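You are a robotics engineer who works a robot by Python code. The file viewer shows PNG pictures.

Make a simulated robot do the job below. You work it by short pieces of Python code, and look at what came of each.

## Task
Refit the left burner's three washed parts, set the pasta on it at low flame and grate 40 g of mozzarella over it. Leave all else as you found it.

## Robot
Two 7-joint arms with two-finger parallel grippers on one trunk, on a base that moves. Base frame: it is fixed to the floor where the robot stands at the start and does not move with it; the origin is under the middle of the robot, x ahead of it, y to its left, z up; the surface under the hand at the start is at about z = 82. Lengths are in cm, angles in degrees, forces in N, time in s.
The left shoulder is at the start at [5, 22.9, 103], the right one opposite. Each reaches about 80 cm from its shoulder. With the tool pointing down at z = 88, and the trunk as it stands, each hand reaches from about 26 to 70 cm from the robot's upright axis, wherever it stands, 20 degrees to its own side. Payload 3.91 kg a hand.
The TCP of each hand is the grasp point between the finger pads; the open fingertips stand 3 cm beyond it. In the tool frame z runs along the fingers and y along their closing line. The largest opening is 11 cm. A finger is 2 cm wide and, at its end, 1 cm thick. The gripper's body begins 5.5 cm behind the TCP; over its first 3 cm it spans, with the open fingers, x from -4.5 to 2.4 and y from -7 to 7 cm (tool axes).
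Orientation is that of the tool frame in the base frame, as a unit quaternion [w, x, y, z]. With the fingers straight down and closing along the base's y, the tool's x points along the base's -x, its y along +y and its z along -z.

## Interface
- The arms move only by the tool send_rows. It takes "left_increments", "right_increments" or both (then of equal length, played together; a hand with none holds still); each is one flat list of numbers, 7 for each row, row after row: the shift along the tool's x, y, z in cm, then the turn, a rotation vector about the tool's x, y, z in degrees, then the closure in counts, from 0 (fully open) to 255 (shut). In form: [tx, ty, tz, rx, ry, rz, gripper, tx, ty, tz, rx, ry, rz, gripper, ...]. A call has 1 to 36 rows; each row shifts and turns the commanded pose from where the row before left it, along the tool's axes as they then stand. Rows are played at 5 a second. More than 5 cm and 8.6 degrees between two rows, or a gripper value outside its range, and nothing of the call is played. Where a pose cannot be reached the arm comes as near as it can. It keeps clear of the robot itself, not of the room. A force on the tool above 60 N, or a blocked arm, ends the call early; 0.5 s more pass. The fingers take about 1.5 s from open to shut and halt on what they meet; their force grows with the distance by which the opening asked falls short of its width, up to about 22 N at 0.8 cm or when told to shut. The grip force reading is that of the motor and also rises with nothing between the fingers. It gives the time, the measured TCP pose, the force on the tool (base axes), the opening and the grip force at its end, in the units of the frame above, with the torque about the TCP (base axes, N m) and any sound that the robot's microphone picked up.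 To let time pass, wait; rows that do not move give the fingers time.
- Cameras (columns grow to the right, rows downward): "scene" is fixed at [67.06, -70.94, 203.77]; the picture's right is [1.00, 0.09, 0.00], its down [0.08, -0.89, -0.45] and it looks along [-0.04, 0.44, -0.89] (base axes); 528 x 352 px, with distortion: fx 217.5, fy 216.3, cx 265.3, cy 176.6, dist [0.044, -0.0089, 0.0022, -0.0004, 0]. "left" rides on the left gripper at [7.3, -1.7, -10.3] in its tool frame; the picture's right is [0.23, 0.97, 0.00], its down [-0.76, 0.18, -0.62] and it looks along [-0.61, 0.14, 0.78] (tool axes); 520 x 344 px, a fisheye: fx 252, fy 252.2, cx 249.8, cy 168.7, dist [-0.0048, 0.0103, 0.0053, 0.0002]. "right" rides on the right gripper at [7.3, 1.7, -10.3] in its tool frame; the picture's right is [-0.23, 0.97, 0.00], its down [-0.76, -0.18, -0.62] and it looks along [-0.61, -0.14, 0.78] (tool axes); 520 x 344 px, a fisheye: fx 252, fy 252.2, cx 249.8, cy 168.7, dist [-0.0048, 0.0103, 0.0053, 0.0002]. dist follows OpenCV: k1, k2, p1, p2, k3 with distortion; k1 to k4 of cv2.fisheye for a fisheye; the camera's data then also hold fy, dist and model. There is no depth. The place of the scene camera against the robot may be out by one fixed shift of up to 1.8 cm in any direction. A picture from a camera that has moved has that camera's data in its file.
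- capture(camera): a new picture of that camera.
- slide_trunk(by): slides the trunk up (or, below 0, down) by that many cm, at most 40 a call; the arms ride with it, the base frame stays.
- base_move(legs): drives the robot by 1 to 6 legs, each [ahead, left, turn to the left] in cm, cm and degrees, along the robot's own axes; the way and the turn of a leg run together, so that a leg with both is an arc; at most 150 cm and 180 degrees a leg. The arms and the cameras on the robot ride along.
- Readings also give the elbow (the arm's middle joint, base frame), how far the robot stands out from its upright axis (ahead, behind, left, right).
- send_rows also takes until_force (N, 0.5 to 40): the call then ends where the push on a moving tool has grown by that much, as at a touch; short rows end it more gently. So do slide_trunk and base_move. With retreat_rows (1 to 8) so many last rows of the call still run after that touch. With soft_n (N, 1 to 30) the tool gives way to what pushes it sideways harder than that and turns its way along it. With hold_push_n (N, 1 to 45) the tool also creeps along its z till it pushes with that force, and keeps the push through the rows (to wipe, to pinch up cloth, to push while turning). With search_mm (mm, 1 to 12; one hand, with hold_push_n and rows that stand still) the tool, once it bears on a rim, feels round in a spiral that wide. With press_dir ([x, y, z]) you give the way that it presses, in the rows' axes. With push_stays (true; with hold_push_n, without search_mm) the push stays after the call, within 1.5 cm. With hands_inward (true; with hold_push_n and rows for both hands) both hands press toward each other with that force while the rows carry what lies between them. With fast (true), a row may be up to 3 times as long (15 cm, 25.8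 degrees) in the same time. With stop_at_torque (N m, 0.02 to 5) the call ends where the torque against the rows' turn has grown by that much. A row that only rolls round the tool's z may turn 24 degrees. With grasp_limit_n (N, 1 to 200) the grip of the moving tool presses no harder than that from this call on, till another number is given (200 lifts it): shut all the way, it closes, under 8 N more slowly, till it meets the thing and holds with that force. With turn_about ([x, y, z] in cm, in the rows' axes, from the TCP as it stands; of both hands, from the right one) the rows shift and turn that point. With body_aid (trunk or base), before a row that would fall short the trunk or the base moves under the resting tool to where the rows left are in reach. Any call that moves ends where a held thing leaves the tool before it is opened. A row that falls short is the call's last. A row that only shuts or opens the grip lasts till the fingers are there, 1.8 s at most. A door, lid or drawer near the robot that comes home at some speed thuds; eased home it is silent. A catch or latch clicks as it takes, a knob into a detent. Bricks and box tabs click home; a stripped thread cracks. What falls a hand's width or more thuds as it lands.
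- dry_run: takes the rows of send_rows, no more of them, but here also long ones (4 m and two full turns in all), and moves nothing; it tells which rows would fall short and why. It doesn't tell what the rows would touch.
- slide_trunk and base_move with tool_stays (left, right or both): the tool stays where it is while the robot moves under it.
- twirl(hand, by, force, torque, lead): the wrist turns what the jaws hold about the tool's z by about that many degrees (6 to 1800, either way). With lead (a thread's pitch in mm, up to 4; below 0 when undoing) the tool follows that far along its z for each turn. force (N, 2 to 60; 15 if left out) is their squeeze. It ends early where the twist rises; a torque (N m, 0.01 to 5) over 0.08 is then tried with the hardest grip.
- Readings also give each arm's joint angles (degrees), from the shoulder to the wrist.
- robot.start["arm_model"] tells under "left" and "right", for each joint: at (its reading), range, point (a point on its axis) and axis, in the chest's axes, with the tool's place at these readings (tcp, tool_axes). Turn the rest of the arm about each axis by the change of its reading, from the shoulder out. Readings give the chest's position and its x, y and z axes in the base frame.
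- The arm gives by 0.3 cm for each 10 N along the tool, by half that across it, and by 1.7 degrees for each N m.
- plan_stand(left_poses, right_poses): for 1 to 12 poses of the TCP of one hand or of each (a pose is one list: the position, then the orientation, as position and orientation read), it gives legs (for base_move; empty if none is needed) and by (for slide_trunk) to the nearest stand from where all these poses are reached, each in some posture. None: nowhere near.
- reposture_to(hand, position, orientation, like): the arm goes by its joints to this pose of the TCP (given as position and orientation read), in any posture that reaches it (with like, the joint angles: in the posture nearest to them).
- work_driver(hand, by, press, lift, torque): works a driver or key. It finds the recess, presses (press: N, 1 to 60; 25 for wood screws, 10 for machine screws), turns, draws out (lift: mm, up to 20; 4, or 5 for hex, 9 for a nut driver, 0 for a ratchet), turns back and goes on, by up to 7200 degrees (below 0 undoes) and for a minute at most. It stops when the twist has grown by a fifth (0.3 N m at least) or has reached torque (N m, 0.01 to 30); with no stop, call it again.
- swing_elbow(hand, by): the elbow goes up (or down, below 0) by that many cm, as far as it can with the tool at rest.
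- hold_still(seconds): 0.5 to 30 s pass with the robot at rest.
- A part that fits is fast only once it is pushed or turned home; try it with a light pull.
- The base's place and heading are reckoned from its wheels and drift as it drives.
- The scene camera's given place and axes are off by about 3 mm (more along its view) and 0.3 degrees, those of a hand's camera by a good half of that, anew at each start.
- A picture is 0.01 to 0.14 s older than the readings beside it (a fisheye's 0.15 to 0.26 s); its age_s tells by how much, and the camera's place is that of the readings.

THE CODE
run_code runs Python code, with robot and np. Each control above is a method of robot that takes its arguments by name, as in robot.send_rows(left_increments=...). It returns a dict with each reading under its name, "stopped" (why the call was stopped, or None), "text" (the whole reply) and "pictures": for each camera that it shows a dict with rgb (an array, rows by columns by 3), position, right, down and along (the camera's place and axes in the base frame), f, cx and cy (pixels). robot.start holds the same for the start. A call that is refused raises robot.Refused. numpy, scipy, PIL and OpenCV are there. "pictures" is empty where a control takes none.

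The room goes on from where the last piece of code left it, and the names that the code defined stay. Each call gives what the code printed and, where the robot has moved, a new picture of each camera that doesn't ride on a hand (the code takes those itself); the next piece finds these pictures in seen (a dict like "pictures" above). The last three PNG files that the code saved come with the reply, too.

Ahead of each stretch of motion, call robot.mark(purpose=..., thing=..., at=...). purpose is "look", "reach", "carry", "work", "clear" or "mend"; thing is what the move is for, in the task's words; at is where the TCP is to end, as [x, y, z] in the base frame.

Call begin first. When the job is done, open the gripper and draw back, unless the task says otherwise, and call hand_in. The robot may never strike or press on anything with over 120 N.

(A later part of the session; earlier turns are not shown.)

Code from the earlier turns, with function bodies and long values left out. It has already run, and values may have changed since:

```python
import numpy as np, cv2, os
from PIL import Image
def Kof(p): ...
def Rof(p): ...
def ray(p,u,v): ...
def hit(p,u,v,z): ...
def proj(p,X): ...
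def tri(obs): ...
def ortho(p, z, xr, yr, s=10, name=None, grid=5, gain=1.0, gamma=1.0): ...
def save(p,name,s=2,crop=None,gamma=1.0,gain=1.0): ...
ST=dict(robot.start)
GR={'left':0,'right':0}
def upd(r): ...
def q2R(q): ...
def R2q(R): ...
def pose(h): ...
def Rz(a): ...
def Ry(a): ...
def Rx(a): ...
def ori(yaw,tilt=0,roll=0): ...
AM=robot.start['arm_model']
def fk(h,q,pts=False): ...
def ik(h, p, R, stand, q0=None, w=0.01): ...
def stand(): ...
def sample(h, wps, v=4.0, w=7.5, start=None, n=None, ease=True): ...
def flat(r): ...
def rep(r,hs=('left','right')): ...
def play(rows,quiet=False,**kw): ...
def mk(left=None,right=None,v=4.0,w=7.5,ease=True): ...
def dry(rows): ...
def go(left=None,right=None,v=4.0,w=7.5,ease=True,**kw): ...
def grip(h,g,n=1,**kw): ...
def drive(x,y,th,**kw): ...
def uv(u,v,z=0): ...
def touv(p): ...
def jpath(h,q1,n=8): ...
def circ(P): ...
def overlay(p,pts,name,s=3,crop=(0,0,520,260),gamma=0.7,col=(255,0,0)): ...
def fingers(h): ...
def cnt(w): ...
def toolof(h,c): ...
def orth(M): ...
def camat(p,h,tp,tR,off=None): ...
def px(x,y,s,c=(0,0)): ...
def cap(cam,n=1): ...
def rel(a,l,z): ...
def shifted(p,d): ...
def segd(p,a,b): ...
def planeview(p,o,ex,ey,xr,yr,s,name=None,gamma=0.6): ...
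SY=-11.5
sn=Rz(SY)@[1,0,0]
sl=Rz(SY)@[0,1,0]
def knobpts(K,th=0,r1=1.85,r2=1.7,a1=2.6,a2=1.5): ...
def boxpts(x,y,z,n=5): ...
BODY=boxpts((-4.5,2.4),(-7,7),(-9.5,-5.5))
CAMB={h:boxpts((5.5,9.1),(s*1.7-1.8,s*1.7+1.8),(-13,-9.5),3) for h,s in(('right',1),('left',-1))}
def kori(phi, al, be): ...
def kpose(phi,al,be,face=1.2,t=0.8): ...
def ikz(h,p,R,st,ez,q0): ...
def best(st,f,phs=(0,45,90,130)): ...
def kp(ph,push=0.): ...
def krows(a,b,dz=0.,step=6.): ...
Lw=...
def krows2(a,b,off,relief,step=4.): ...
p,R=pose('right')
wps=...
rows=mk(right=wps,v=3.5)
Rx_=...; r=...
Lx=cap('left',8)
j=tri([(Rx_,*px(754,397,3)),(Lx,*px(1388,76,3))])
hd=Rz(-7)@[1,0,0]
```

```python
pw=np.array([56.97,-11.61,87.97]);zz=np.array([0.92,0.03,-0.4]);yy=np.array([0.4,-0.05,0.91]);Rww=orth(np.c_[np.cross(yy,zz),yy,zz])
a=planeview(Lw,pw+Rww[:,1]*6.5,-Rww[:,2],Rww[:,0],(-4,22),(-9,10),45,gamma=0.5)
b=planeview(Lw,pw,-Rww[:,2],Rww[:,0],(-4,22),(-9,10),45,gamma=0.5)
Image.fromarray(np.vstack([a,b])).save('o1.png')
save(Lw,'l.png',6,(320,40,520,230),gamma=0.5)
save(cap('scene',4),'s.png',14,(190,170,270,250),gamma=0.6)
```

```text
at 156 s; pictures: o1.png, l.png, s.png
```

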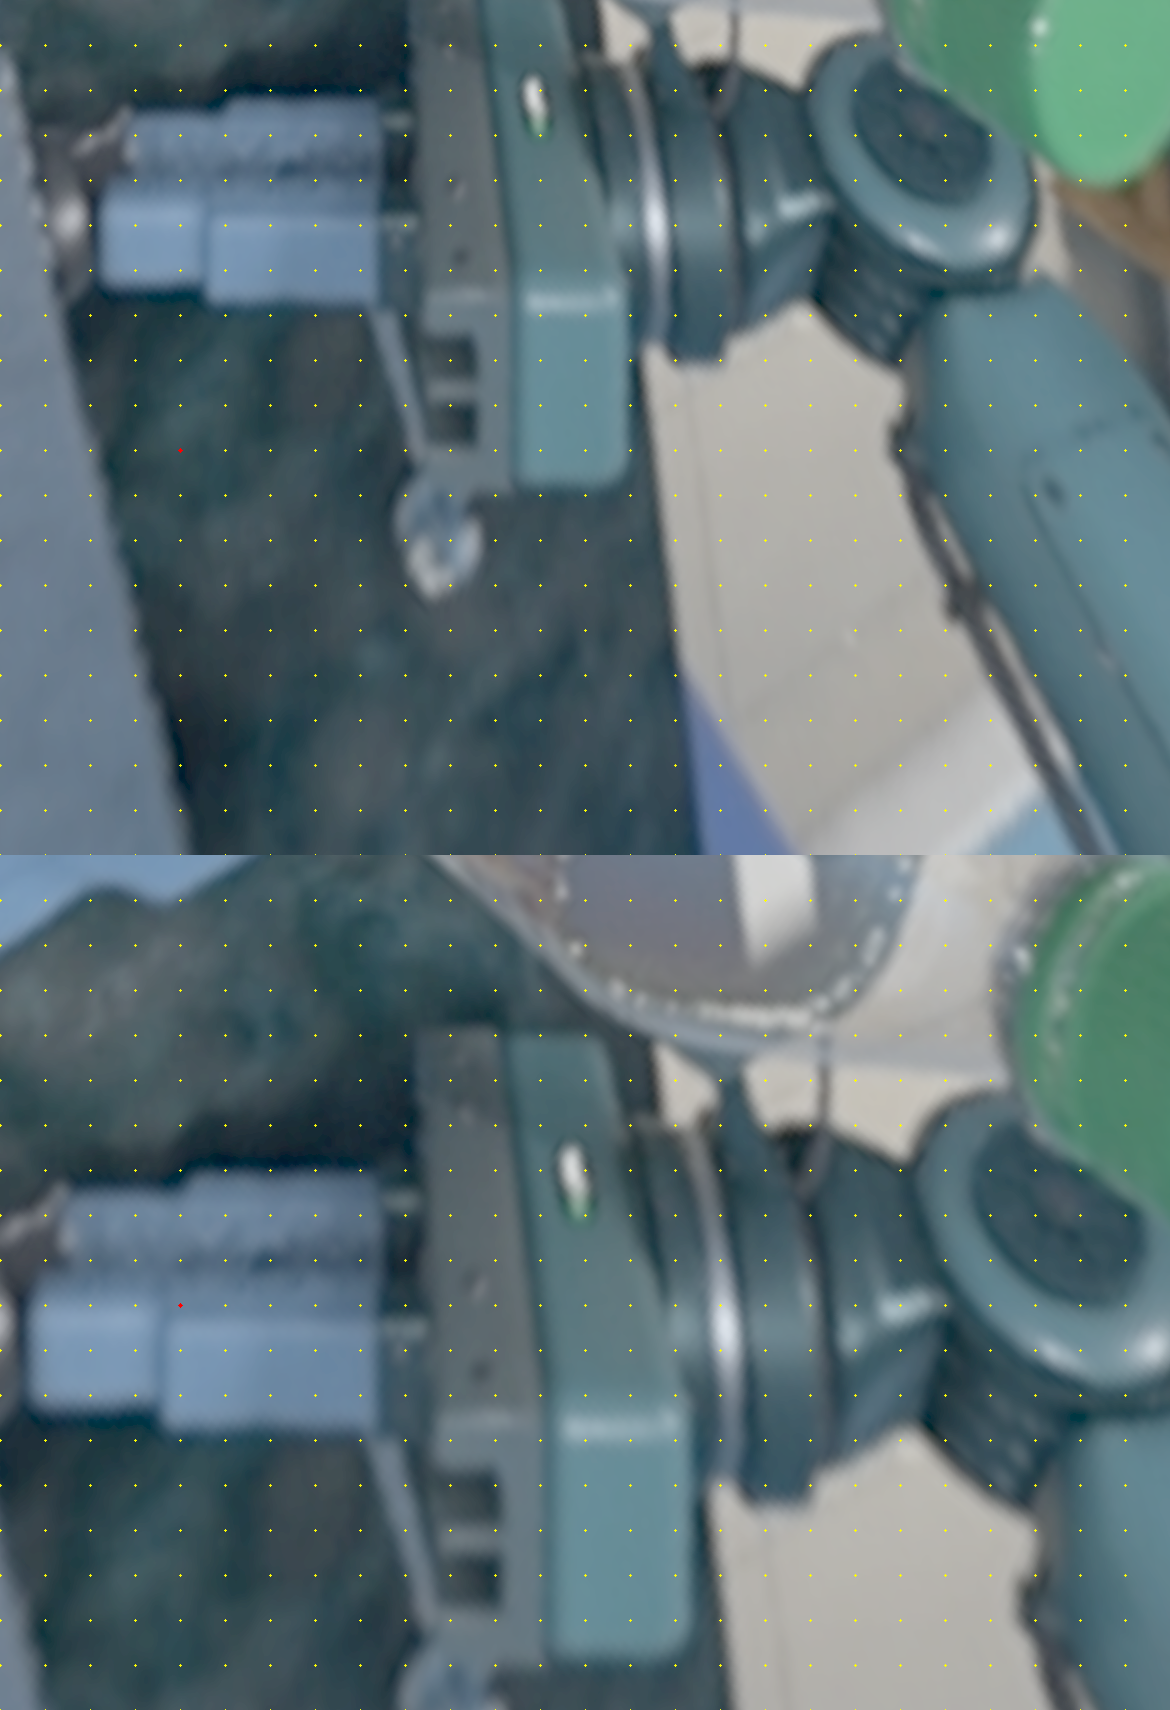

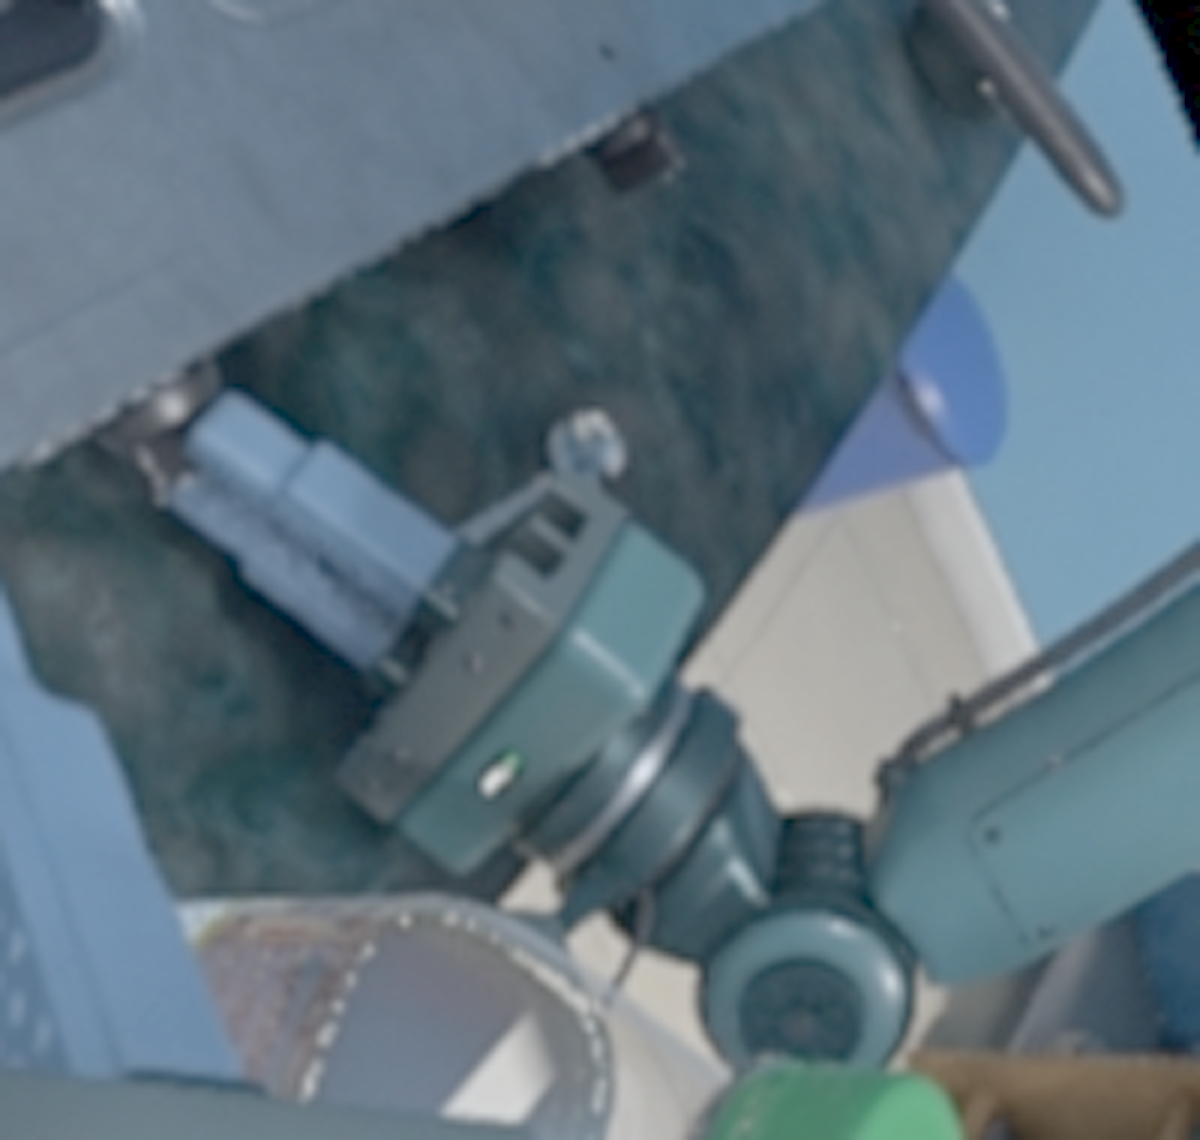

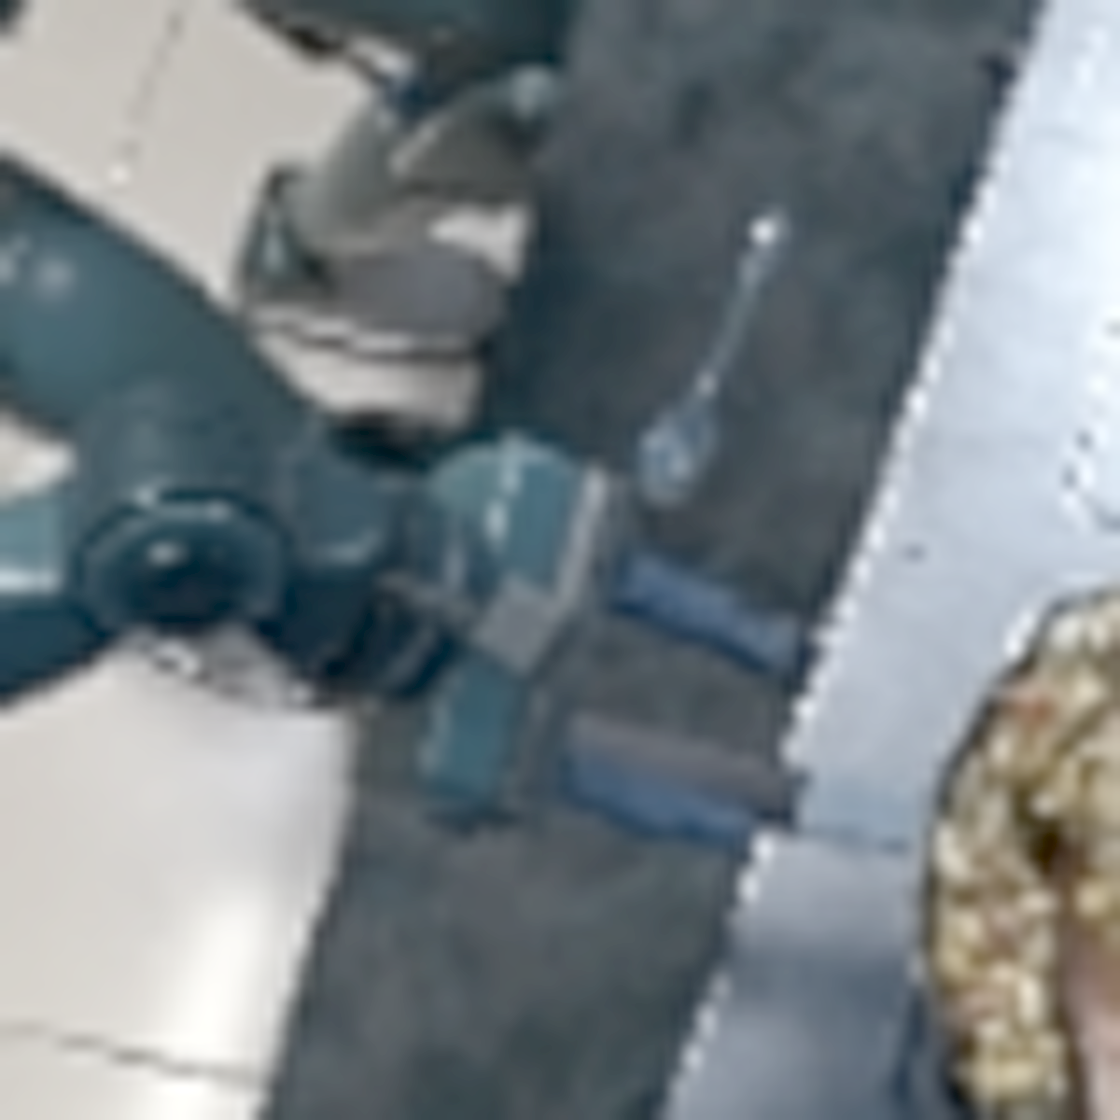

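```python
Rpn=ori(-6.3,49);hc_=np.array([55.5,-46.08,97.55]);gp=hc_-1.2*Rpn[:,2];print(gp)
r=go(right=[(gp+[0,0,2.5],Rpn,cnt(3.8))],v=2.5,quiet=True)
r=go(right=[(gp,Rpn)],v=0.4,until_force=2.5,ease=False)
r=upd(robot.hold_still(seconds=0.5));rep(r,['right'])
Ry_=cap('right',3);overlay(Ry_,fingers('right'),'r.png',4,(100,0,420,230),gamma=0.6);Ly=cap('left',5)
planeview(Ly,np.array([55,-45.0,98.]),-hd,np.array([0,0,1.]),(-12,16),(-6,10),45,'o1.png',gamma=0.55)
```

```text
[ 54.6  -45.98  98.34]
t 158.9 stopped stopped in row 6 (right hand): the force on the tool changed by as much as was asked; the commanded pose now lies on the row's line, as far along as the tool got base [12.7, -2.69, -9.1] chest z 107.03
right [ 54.52 -46.03  99.46] z [ 0.75 -0.08 -0.66] y [-0.11 -0.99 -0.  ] F [1.1, 0.3, 0.4] T [0.0, 0.06, 0.01] w 3.79 0.1 
   q [130.6, 85.1, -122.1, 123.5, -113.8, 56.4, 43.4] el [13.25, -56.79, 109.1]
right joints allow a turn about the tool's z of: [120.0, -210.0]
stops so far: 1
stopped in row 6 (right hand): the force on the tool changed by as much as was asked; the commanded pose now lies on the row's line, as far along as the tool got
t 159.4 stopped None base [12.7, -2.69, -9.1] chest z 107.04
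right [ 54.52 -46.03  99.46] z [ 0.75 -0.08 -0.66] y [-0.11 -0.99 -0.  ] F [0.7, 0.4, 1.1] T [0.01, 0.08, -0.02] w 3.79 0.1 
   q [130.6, 85.2, -122.1, 123.5, -113.8, 56.4, 43.4] el [13.25, -56.79, 109.1]
stops so far: 1
at 159 s; pictures: scene, r.png, o1.png
```

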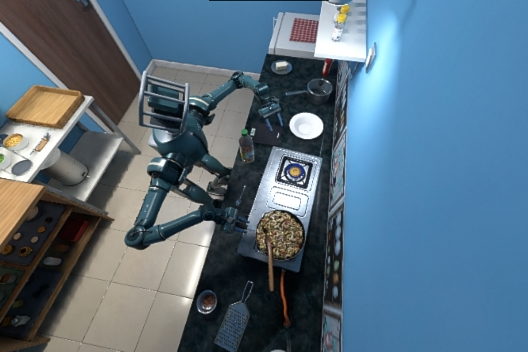

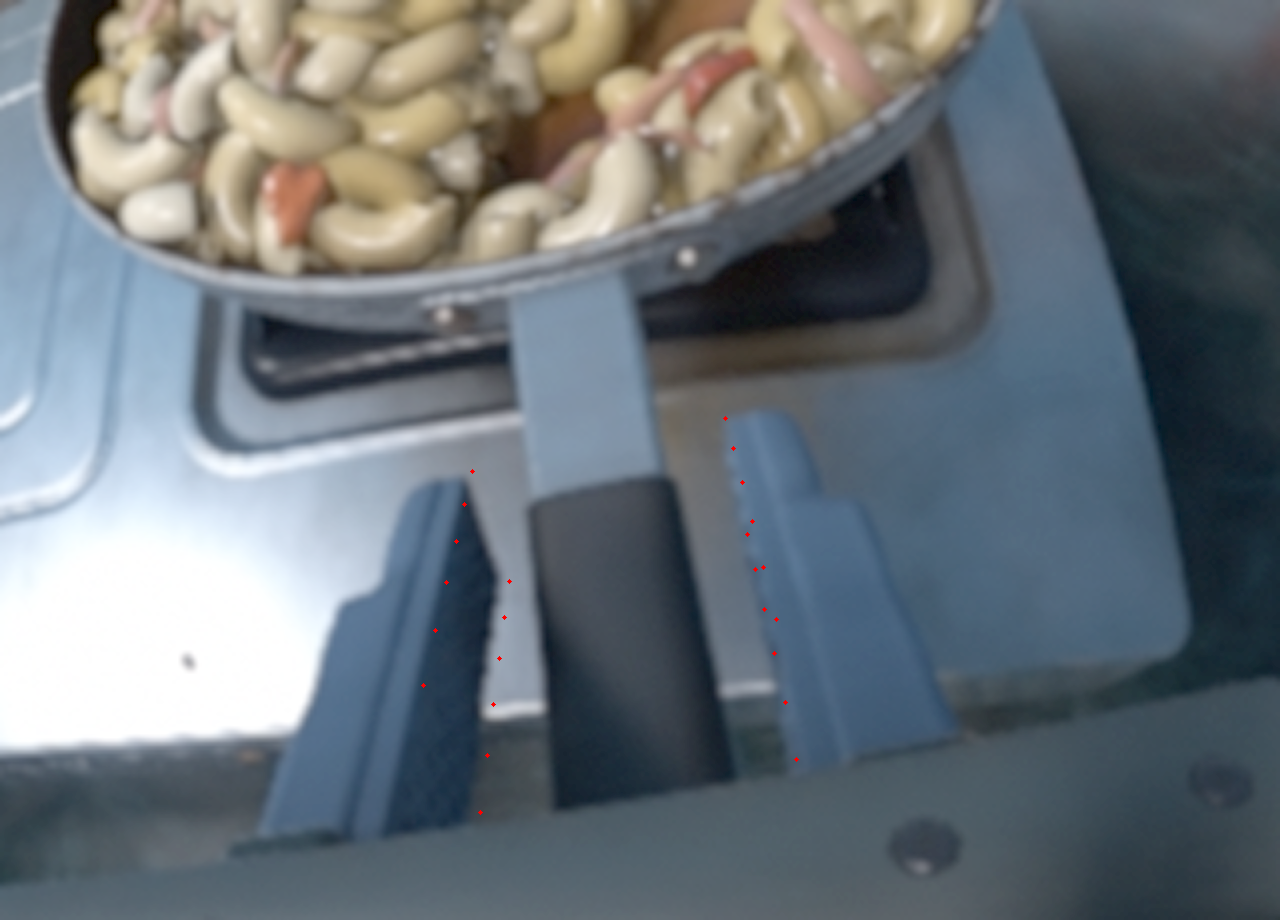

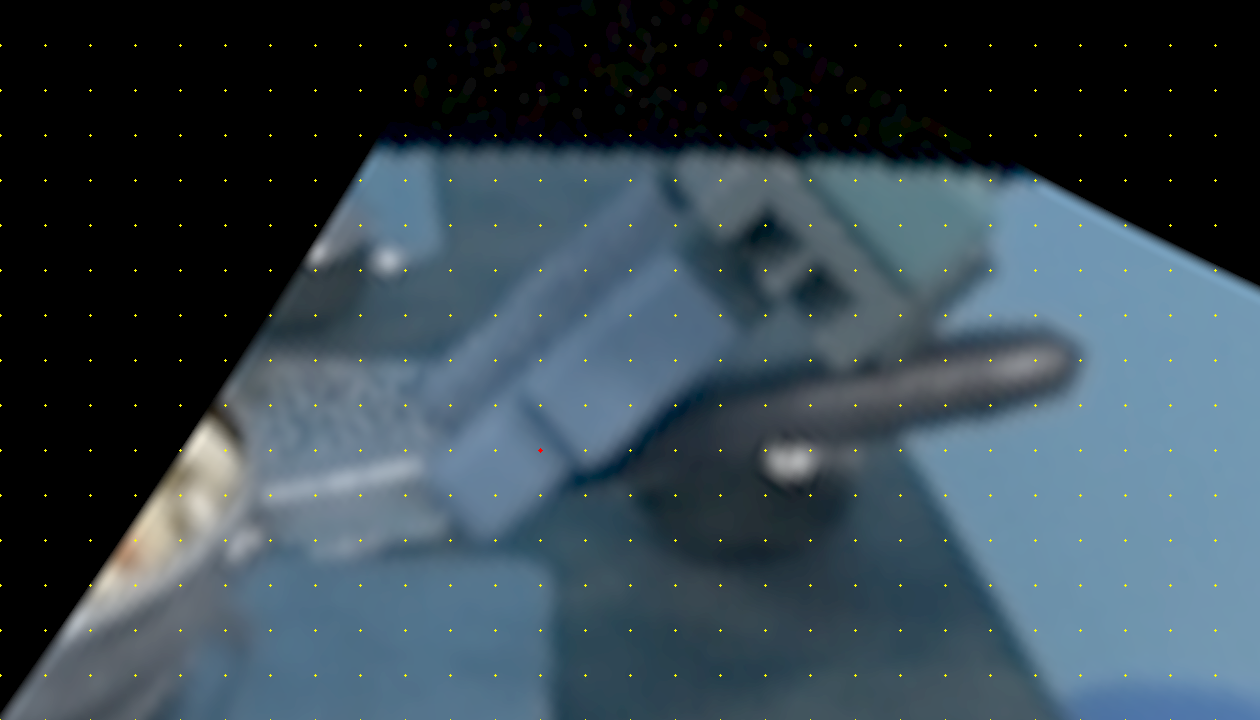

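```python
p,R=pose('right');e=np.array([-4.5,0,-5.5]);Rpn=ori(-6.3,42);gp=p+R@e-Rpn@e+[0.15,0,0.02];print(gp)
r=go(right=[(gp,Rpn)],v=0.5,w=2.5,ease=False,quiet=True)
r=grip('right',255)
r=upd(robot.hold_still(seconds=0.5));rep(r,['right'])
Rz_=cap('right',3);overlay(Rz_,fingers('right'),'r.png',4,(100,0,420,230),gamma=0.6);Lz=cap('left',5)
planeview(Lz,np.array([55,-45.0,98.]),-hd,np.array([0,0,1.]),(-12,16),(-6,10),45,'o1.png',gamma=0.55)
```

```text
[ 54.64 -46.07  98.64]
t 161.1 stopped None base [12.7, -2.69, -9.1] chest z 107.04
right [ 54.63 -46.1   98.7 ] z [ 0.67 -0.07 -0.74] y [-0.11 -0.99 -0.  ] F [-0.9, 1.1, 0.8] T [0.05, 0.02, 0.01] w 2.52 21.9 
   q [130.2, 82.1, -121.7, 120.5, -107.6, 60.2, 40.6] el [14.54, -56.92, 110.21]
right joints allow a turn about the tool's z of: [130.0, -210.0]
stops so far: 1
t 161.6 stopped None base [12.7, -2.69, -9.1] chest z 107.04
right [ 54.63 -46.1   98.7 ] z [ 0.67 -0.07 -0.74] y [-0.11 -0.99 -0.  ] F [-0.1, -0.2, -0.9] T [-0.03, 0.01, -0.02] w 2.52 22.3 
   q [130.2, 82.1, -121.7, 120.5, -107.6, 60.2, 40.6] el [14.54, -56.92, 110.21]
stops so far: 1
at 162 s; pictures: scene, r.png, o1.png
```

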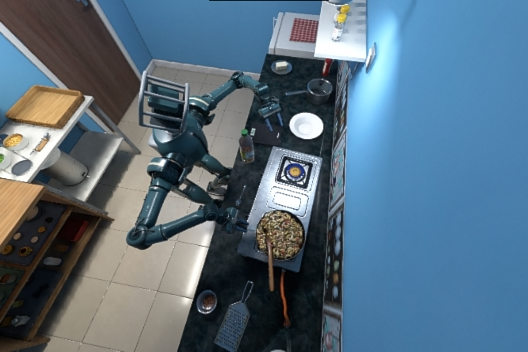

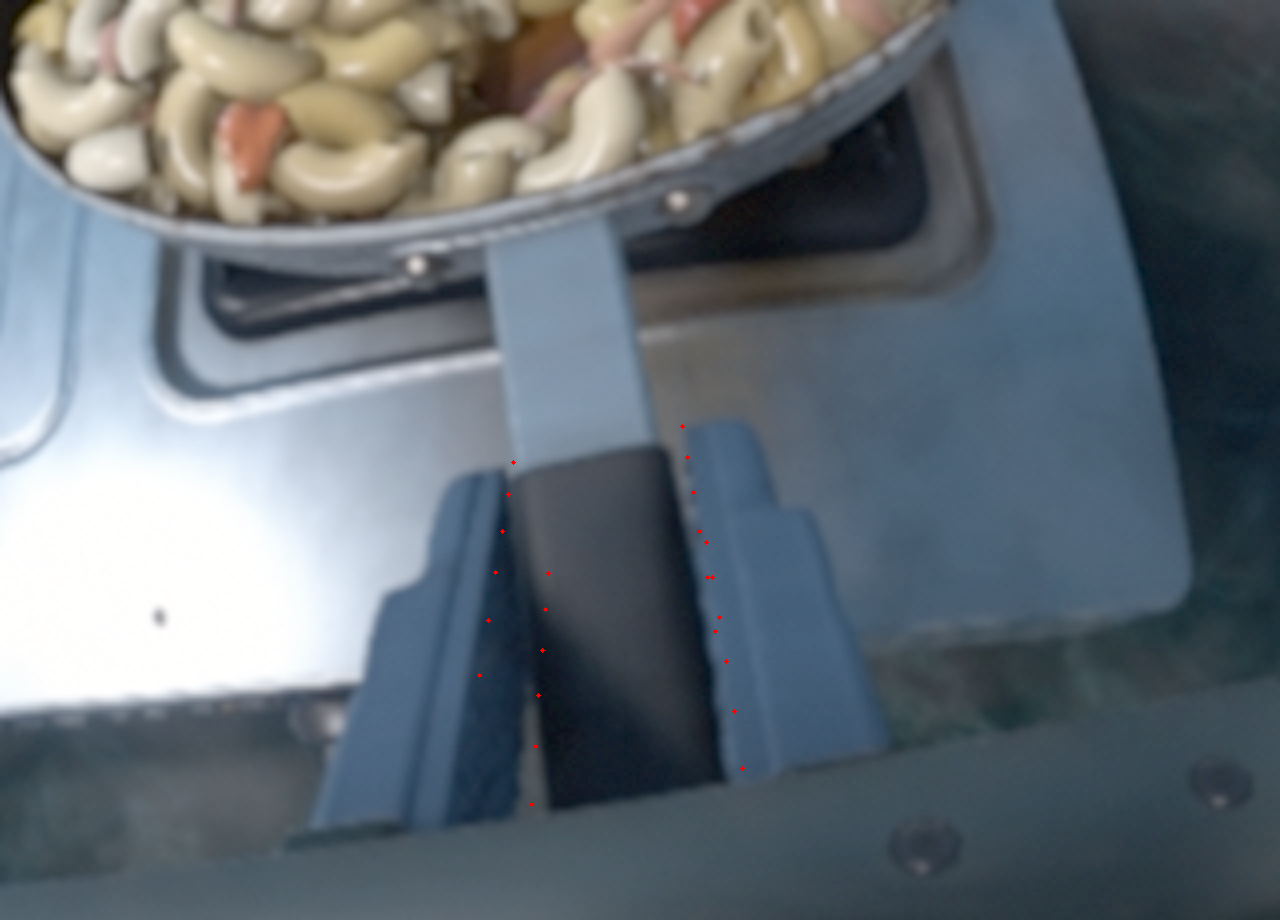

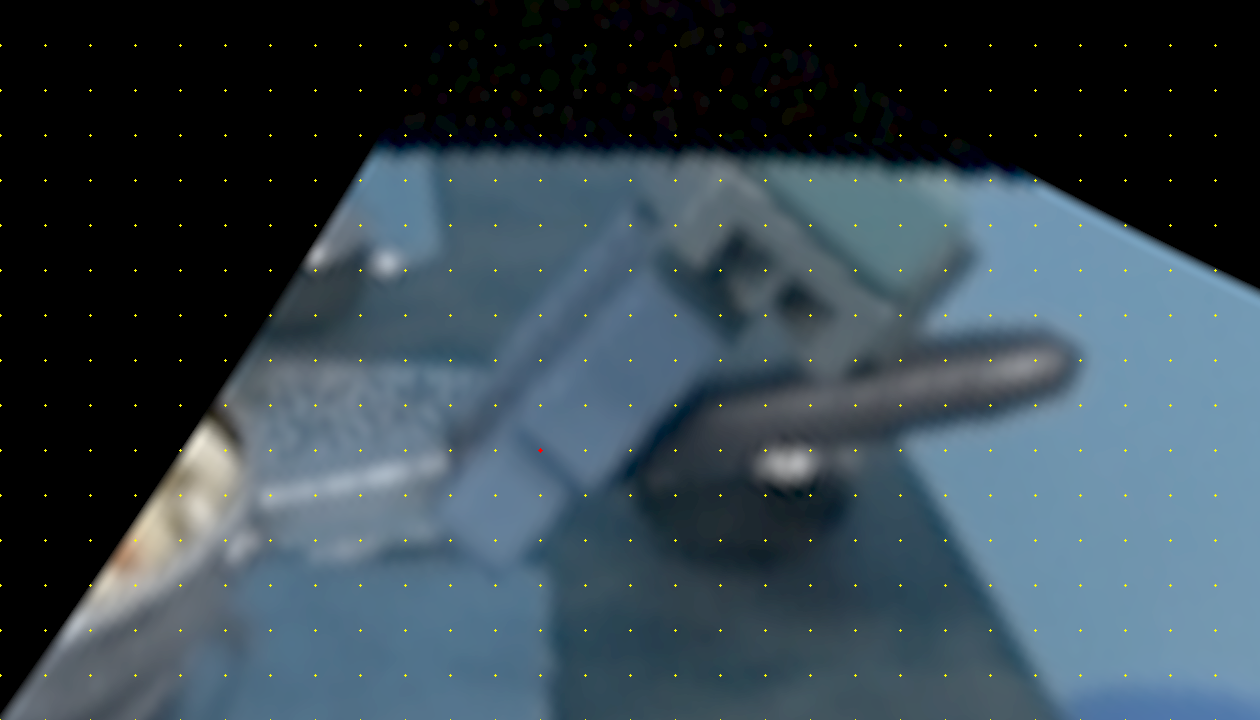

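```python
pP,RP=pose('right');PC0=np.array([72.9,-47.9,92.6]);panT=RP.T@(PC0-pP);print(panT)
robot.mark(purpose='carry',thing="pan of pasta",at=[61.8,-12,98.7])
r=go(right=[(pP+[0,0,2.0],ori(-6.3,44))],v=0.35,ease=False)
r=upd(robot.hold_still(seconds=0.8));rep(r,['right'])
Ra1=cap('right',3);overlay(Ra1,fingers('right'),'r.png',4,(100,0,420,230),gamma=0.6);La1=cap('left',5)
planeview(La1,np.array([55,-45.0,98.]),-hd,np.array([0,0,1.]),(-22,16),(-8,10),35,'o1.png',gamma=0.55)
```

```text
[ 9.42 -0.2  16.89]
t 163.3 stopped None base [12.7, -2.69, -9.1] chest z 106.98
right [ 54.78 -46.03 100.43] z [ 0.67 -0.07 -0.74] y [-0.11 -0.99  0.  ] F [1.5, -0.4, -8.1] T [0.12, 0.79, -0.01] w 2.52 22.2 
   q [131.4, 81.0, -119.6, 119.3, -104.6, 62.8, 39.2] el [14.58, -57.11, 110.73]
right joints allow a turn about the tool's z of: [130.0, -210.0]
stops so far: 1
t 164.1 stopped None base [12.7, -2.69, -9.1] chest z 106.98
right [ 54.79 -46.03 100.73] z [ 0.67 -0.08 -0.74] y [-0.11 -0.99  0.  ] F [1.3, -0.4, -7.8] T [0.1, 0.7, -0.07] w 2.51 22.3 
   q [131.5, 81.2, -119.4, 119.6, -104.8, 62.9, 39.5] el [14.56, -56.84, 110.6]
stops so far: 1
at 164 s; pictures: scene, r.png, o1.png
```

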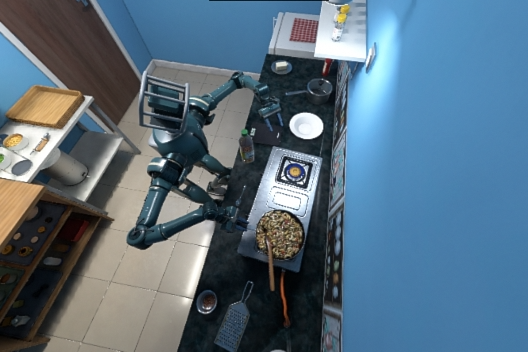

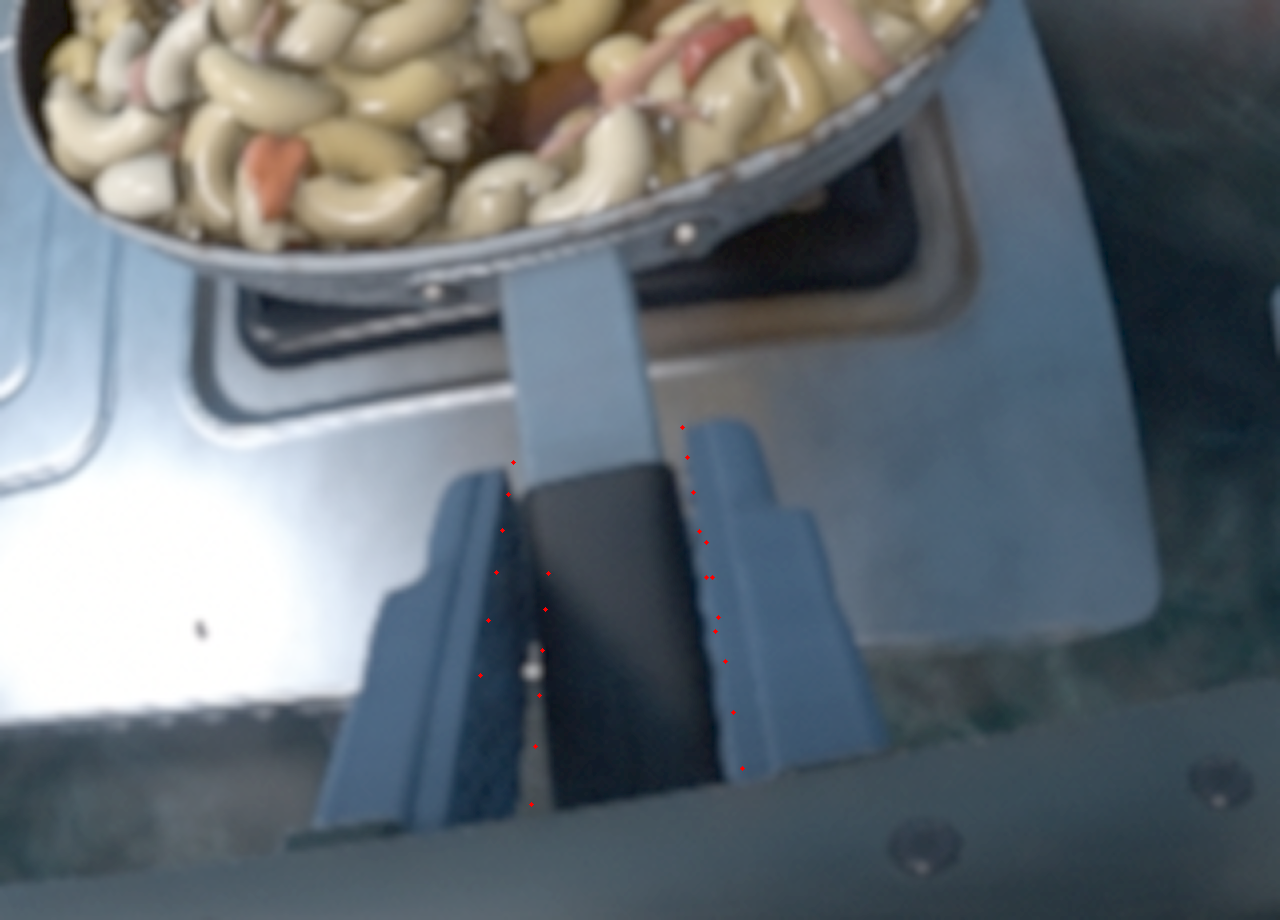

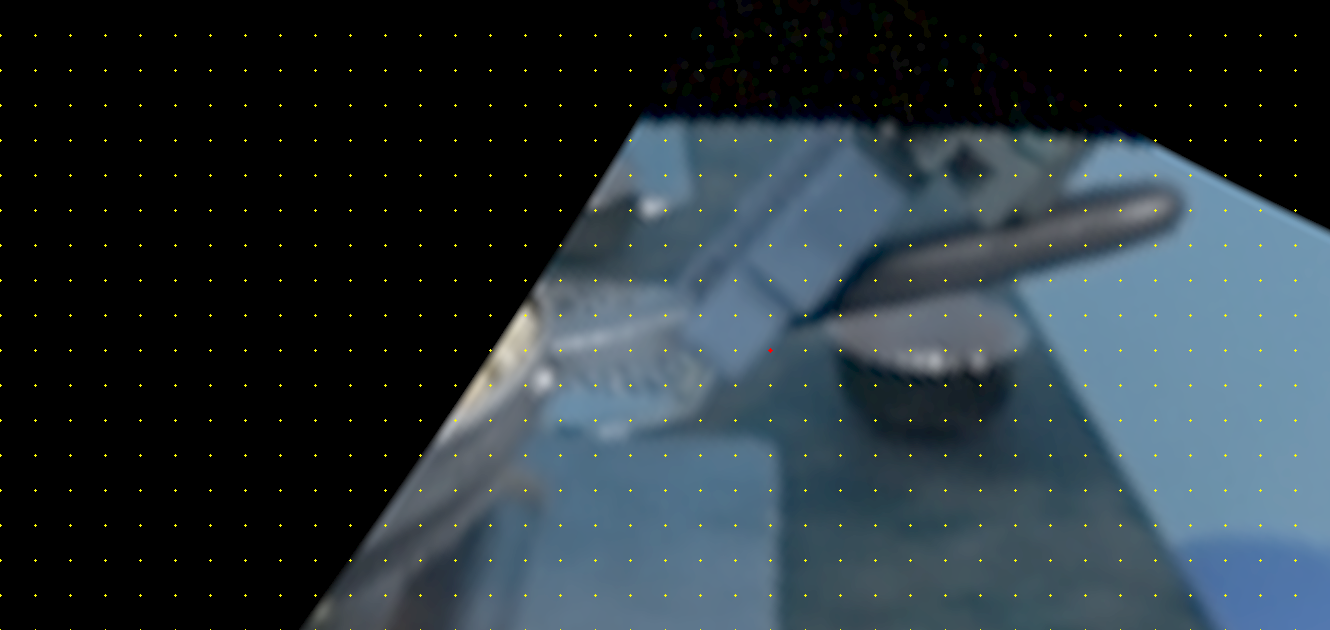

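```python
robot.mark(purpose='mend',thing="pan of pasta",at=flat(pP))
p,R=pose('right')
r=go(right=[(pP+[0,0,0.35],ori(-6.3,41.5))],v=0.35,ease=False)
r=upd(robot.hold_still(seconds=0.5));rep(r,['right'])
def lever(hc,yaw,eta,slope=9,cam_up=True,depth=-1.5):
    # hc: point on the handle's centre line; fingers point to the left across the handle
    R=ori(yaw+90,90,(eta+slope) if cam_up else (eta+slope-180));return hc-R[:,2]*depth,R
h0=np.array([52.3,-45.75,98.05])
h1=np.array([80.05,-9.4,0])+Rz(8)@[-20.7,0,0]+[0,0,98.05]
for cu in(True,False):
    for hc,yaw in((h0,-6.3),(h1,8)):
        p,R=lever(hc,yaw,27,cam_up=cu);W=np.vstack([BODY,CAMB['right']])@R.T+p
        q0=np.array(ST['right_joint angles']);q0[6]+=0 if cu else -150
        print(cu,p,R[:,1],W[W[:,2].argmin()],*ik('right',p,R,stand(),q0=q0))
```

```text
t 165.5 stopped None base [12.7, -2.69, -9.1] chest z 107.01
right [ 54.39 -45.94  99.19] z [ 0.68 -0.08 -0.73] y [-0.11 -0.99  0.  ] F [-1.6, -0.6, -4.5] T [-0.1, -0.03, -0.06] w 2.51 21.5 
   q [129.4, 82.6, -120.2, 121.1, -108.2, 60.3, 40.9] el [14.34, -56.99, 109.75]
right joints allow a turn about the tool's z of: [130.0, -210.0]
stops so far: 1
t 166.0 stopped None base [12.7, -2.69, -9.1] chest z 107.0
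right [ 54.4  -45.96  99.22] z [ 0.68 -0.08 -0.73] y [-0.11 -0.99  0.  ] F [-0.8, 0.4, -4.0] T [-0.15, -0.01, 0.01] w 2.51 22.2 
   q [129.4, 82.6, -120.1, 121.0, -108.0, 60.4, 40.7] el [14.34, -56.99, 109.75]
stops so far: 1
True [ 52.46 -44.26  98.05] [ 0.8  -0.09 -0.59] [ 54.42 -54.03  90.29] [ 79.08  69.66 -91.74  68.67  -0.01  93.73 -66.57] 0.003207484453785397 0.007435051396776416 [ 21.89 -56.02 104.54]
True [ 59.34 -10.8   98.05] [ 0.8   0.11 -0.59] [ 63.65 -19.78  90.29] [ 60.37  30.87 -59.61  81.54 -31.34  65.74 -44.15] 0.0023187025187649687 0.007000397189519059 [ 35.93 -44.14  94.28]
False [ 52.46 -44.26  98.05] [-0.8   0.09  0.59] [ 45.8  -56.6   90.63] [ 170.    132.16 -140.69  118.94  -45.79   80.46 -172.  ] 14.15376133255331 31.15905120020611 [  8.45 -49.26  87.16]
False [ 59.34 -10.8   98.05] [-0.8  -0.11  0.59] [ 55.94 -24.4   90.63] [  37.55   -8.14    2.05  100.63  -89.96  105.29 -172.  ] 7.320184655663333 14.464532248954027 [ 34.84 -24.98  83.88]
at 166 s; pictures: scene
```

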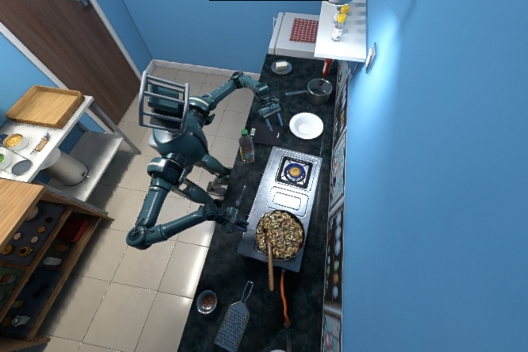

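```python
import inspect
print(pose('left'), pose('right'), stand(), GR)
pl=cap('left',3); pr=cap('right',3); ps=cap('scene',3)
save(pl,'l.png',2); save(pr,'r.png',2); save(ps,'s.png',2)
```

```text
(array([ 65.85,  11.05, 108.18]), array([[ 0.43, -0.79,  0.43],
       [-0.56, -0.61, -0.56],
       [ 0.71, -0.  , -0.71]])) (array([ 54.4 , -45.96,  99.22]), array([[ 0.72, -0.11,  0.68],
       [-0.08, -0.99, -0.08],
       [ 0.69,  0.  , -0.73]])) (12.81, -2.64, -9.1, 107.0) {'left': 116, 'right': 255}
at 166 s; pictures: l.png, r.png, s.png
```

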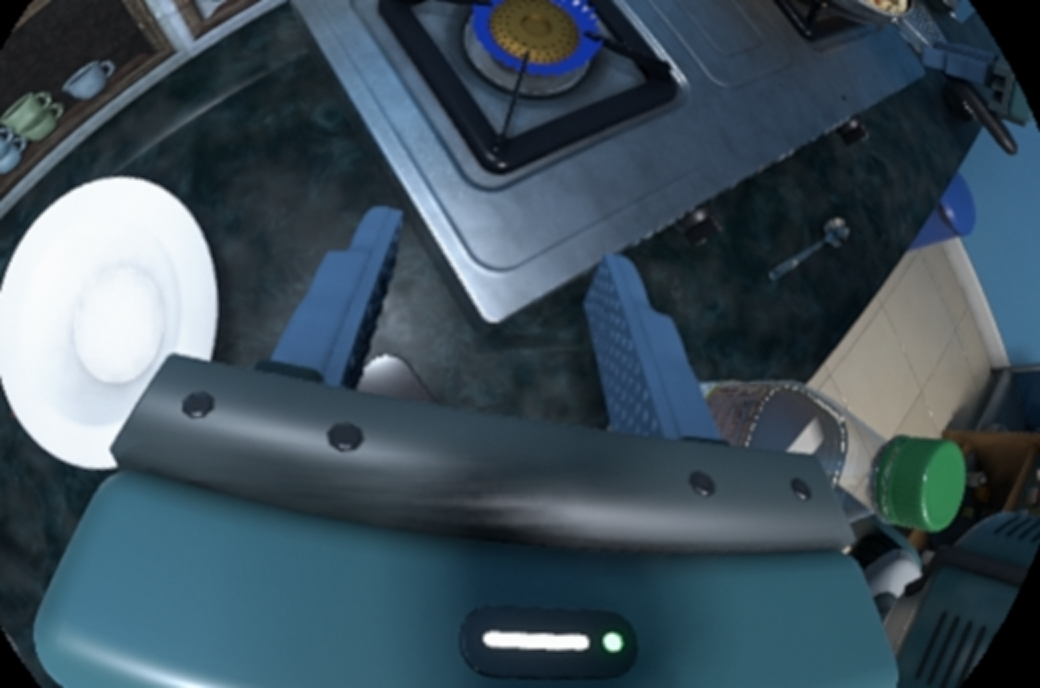

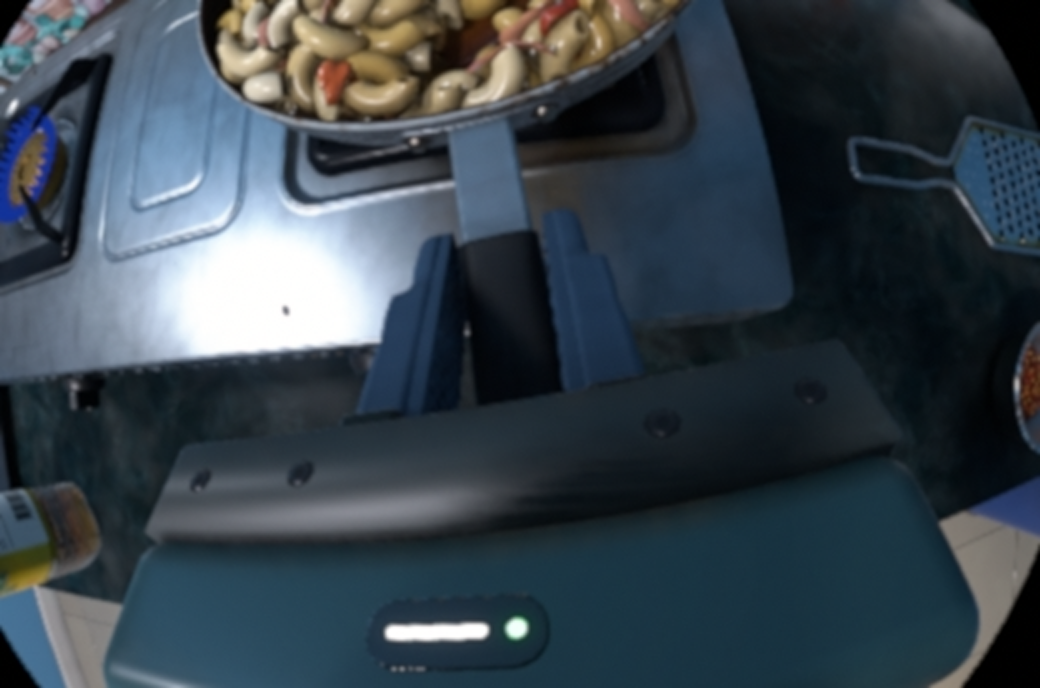

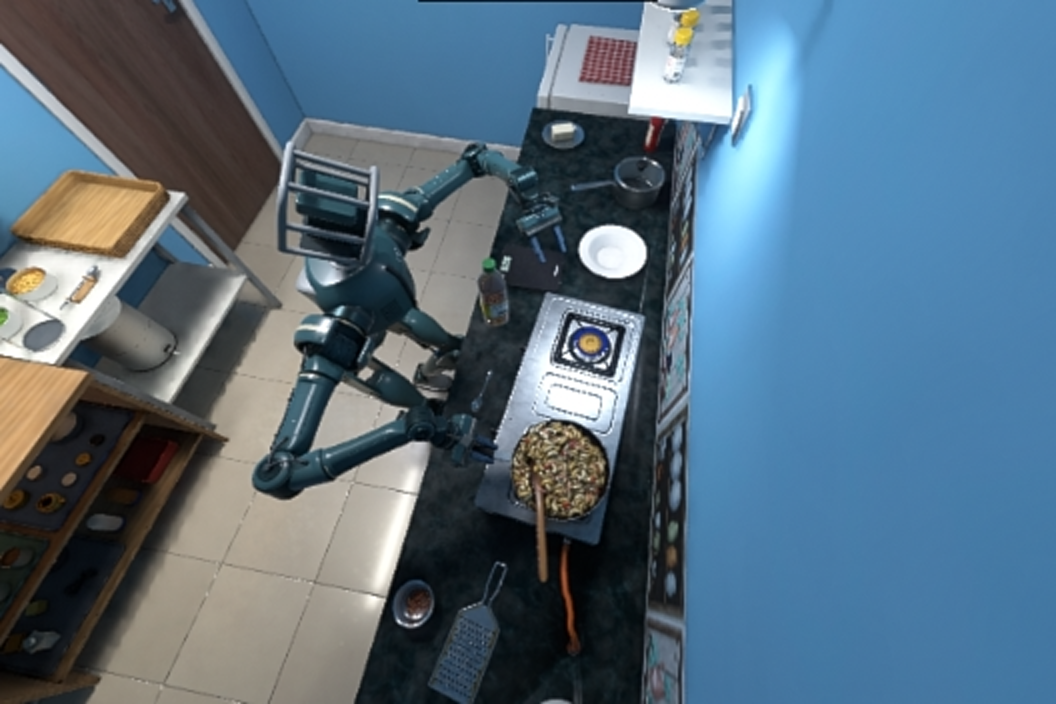

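```python
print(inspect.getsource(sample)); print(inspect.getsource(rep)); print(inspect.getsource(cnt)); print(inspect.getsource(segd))
print(BODY.shape if hasattr(BODY,'shape') else BODY); 
for nm in ['BODY','BACK','CAMB']:
    B=np.array(globals()[nm]);print(nm,B.min(0),B.max(0),len(B))
print(h0,h1,SY,sn,sl)
print({k:v for k,v in ST.items() if 'right' in k and k!='pictures'})
print(AM['right']['range'])
```

```text
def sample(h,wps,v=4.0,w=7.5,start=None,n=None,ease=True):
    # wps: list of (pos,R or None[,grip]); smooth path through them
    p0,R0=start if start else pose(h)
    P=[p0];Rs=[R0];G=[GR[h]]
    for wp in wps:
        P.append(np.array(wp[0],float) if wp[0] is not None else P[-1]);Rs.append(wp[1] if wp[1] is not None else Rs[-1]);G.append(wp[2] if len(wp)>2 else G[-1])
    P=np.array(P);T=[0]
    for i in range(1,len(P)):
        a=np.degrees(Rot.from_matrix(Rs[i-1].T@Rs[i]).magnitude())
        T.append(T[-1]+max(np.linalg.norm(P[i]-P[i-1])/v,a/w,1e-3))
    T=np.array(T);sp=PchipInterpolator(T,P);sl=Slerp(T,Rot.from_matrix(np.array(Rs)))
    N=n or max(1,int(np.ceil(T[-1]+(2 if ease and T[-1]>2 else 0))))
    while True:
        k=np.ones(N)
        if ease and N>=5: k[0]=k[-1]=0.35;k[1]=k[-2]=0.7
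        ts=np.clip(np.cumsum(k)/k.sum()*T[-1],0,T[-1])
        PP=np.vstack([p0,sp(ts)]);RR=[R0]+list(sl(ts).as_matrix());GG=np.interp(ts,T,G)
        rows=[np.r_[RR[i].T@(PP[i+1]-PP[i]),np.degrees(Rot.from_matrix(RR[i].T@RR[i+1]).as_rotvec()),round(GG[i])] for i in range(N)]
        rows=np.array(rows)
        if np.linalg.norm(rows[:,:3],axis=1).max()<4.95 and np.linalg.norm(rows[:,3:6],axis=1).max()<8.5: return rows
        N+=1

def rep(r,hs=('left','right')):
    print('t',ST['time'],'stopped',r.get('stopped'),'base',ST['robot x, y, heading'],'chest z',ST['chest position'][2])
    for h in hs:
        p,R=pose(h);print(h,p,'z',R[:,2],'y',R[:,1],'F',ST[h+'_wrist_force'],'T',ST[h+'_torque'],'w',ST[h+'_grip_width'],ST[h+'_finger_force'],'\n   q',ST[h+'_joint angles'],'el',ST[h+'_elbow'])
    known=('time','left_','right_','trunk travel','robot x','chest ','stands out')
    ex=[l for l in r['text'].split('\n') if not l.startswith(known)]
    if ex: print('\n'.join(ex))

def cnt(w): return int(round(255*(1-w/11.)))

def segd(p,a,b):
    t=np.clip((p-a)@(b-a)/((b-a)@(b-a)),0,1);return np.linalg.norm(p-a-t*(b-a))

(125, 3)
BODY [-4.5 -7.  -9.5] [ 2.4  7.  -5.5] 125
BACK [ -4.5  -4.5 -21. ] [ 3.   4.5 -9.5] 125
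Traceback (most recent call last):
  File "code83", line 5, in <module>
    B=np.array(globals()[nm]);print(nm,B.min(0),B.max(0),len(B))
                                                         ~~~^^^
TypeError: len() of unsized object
at 166 s; pictures: none, as the robot has not moved
```

```python
print(CAMB)
print(h0,h1,SY,sn,sl)
print({k:v for k,v in ST.items() if 'right' in k and k!='pictures'})
print(AM['right']['range'])
im=ortho(pr,97.9,(45,75),(-65,-30),s=24,name='a.png',grid=2,gamma=0.6)
im=ortho(pr,89.9,(40,75),(-75,-25),s=18,name='b.png',grid=5,gamma=0.6)
save(pl,'c.png',6,crop=(400,0,520,100),gamma=0.6)
```

```text
{'right': array([[  5.5 ,  -0.1 , -13.  ],
       [  5.5 ,  -0.1 , -11.25],
       [  5.5 ,  -0.1 ,  -9.5 ],
       [  5.5 ,   1.7 , -13.  ],
       [  5.5 ,   1.7 , -11.25],
       [  5.5 ,   1.7 ,  -9.5 ],
       [  5.5 ,   3.5 , -13.  ],
       [  5.5 ,   3.5 , -11.25],
       [  5.5 ,   3.5 ,  -9.5 ],
       [  7.3 ,  -0.1 , -13.  ],
       [  7.3 ,  -0.1 , -11.25],
       [  7.3 ,  -0.1 ,  -9.5 ],
       [  7.3 ,   1.7 , -13.  ],
       [  7.3 ,   1.7 , -11.25],
       [  7.3 ,   1.7 ,  -9.5 ],
       [  7.3 ,   3.5 , -13.  ],
       [  7.3 ,   3.5 , -11.25],
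       [  7.3 ,   3.5 ,  -9.5 ],
       [  9.1 ,  -0.1 , -13.  ],
       [  9.1 ,  -0.1 , -11.25],
       [  9.1 ,  -0.1 ,  -9.5 ],
       [  9.1 ,   1.7 , -13.  ],
       [  9.1 ,   1.7 , -11.25],
       [  9.1 ,   1.7 ,  -9.5 ],
       [  9.1 ,   3.5 , -13.  ],
       [  9.1 ,   3.5 , -11.25],
       [  9.1 ,   3.5 ,  -9.5 ]]), 'left': array([[  5.5 ,  -3.5 , -13.  ],
       [  5.5 ,  -3.5 , -11.25],
       [  5.5 ,  -3.5 ,  -9.5 ],
       [  5.5 ,  -1.7 , -13.  ],
       [  5.5 ,  -1.7 , -11.25],
       [  5.5 ,  -1.7 ,  -9.5 ],
       [  5.5 ,   0.1 , -13.  ],
       [  5.5 ,   0.1 , -11.25],
       [  5.5 ,   0.1 ,  -9.5 ],
       [  7.3 ,  -3.5 , -13.  ],
       [  7.3 ,  -3.5 , -11.25],
       [  7.3 ,  -3.5 ,  -9.5 ],
       [  7.3 ,  -1.7 , -13.  ],
       [  7.3 ,  -1.7 , -11.25],
       [  7.3 ,  -1.7 ,  -9.5 ],
       [  7.3 ,   0.1 , -13.  ],
       [  7.3 ,   0.1 , -11.25],
       [  7.3 ,   0.1 ,  -9.5 ],
       [  9.1 ,  -3.5 , -13.  ],
       [  9.1 ,  -3.5 , -11.25],
       [  9.1 ,  -3.5 ,  -9.5 ],
       [  9.1 ,  -1.7 , -13.  ],
       [  9.1 ,  -1.7 , -11.25],
       [  9.1 ,  -1.7 ,  -9.5 ],
       [  9.1 ,   0.1 , -13.  ],
       [  9.1 ,   0.1 , -11.25],
       [  9.1 ,   0.1 ,  -9.5 ]])}
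[ 52.3  -45.75  98.05] [ 59.55 -12.28  98.05] -11.5 [ 0.98 -0.2   0.  ] [0.2  0.98 0.  ]
{'right_position': array([ 54.5 , -46.  ,  99.22]), 'right_orientation': [np.float64(0.020799516136618224), np.float64(0.9278847563113803), np.float64(-0.05022396264318302), np.float64(0.36888319656751667)], 'right_wrist_force': [-0.8, 0.4, -4.0], 'right_torque': [-0.15, -0.01, 0.01], 'right_grip_width': 2.51, 'right_finger_force': 22.2, 'right_joint angles': [129.4, 82.6, -120.1, 121.0, -108.0, 60.4, 40.7], 'right_elbow': [14.34, -56.99, 109.75], "right joints allow a turn about the tool's z of": [130.0, -210.0], 'right_fused': 166.0, 'right_mean force': [-1.3, 0.42, -3.56], 'stopped in row 7 (right hand)': "the force on the tool changed by as much as was asked; the commanded pose now lies on the row's line, as far along as the tool got", 'stopped in row 10 (right hand)': "the force on the tool changed by as much as was asked; the commanded pose now lies on the row's line, as far along as the tool got", 'stopped in row 3 (right hand)': 'it sank and bears again, or is held from two sides; the commanded pose is now the measured one', 'the right tool went since the first touch': [-0.06, -0.16, 0.1], 'stopped in row 9 (right hand)': 'the torque grew by the amount asked; the commanded pose is now the measured one', 'stopped in row 6 (right hand)': "the force on the tool changed by as much as was asked; the commanded pose now lies on the row's line, as far along as the tool got"}
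[[-66.0, 170.0], [-23.0, 147.0], [-147.0, 147.0], [2.0, 144.0], [-164.0, 164.0], [-115.0, 115.0], [-172.0, 172.0]]
at 166 s; pictures: a.png, b.png, c.png
```

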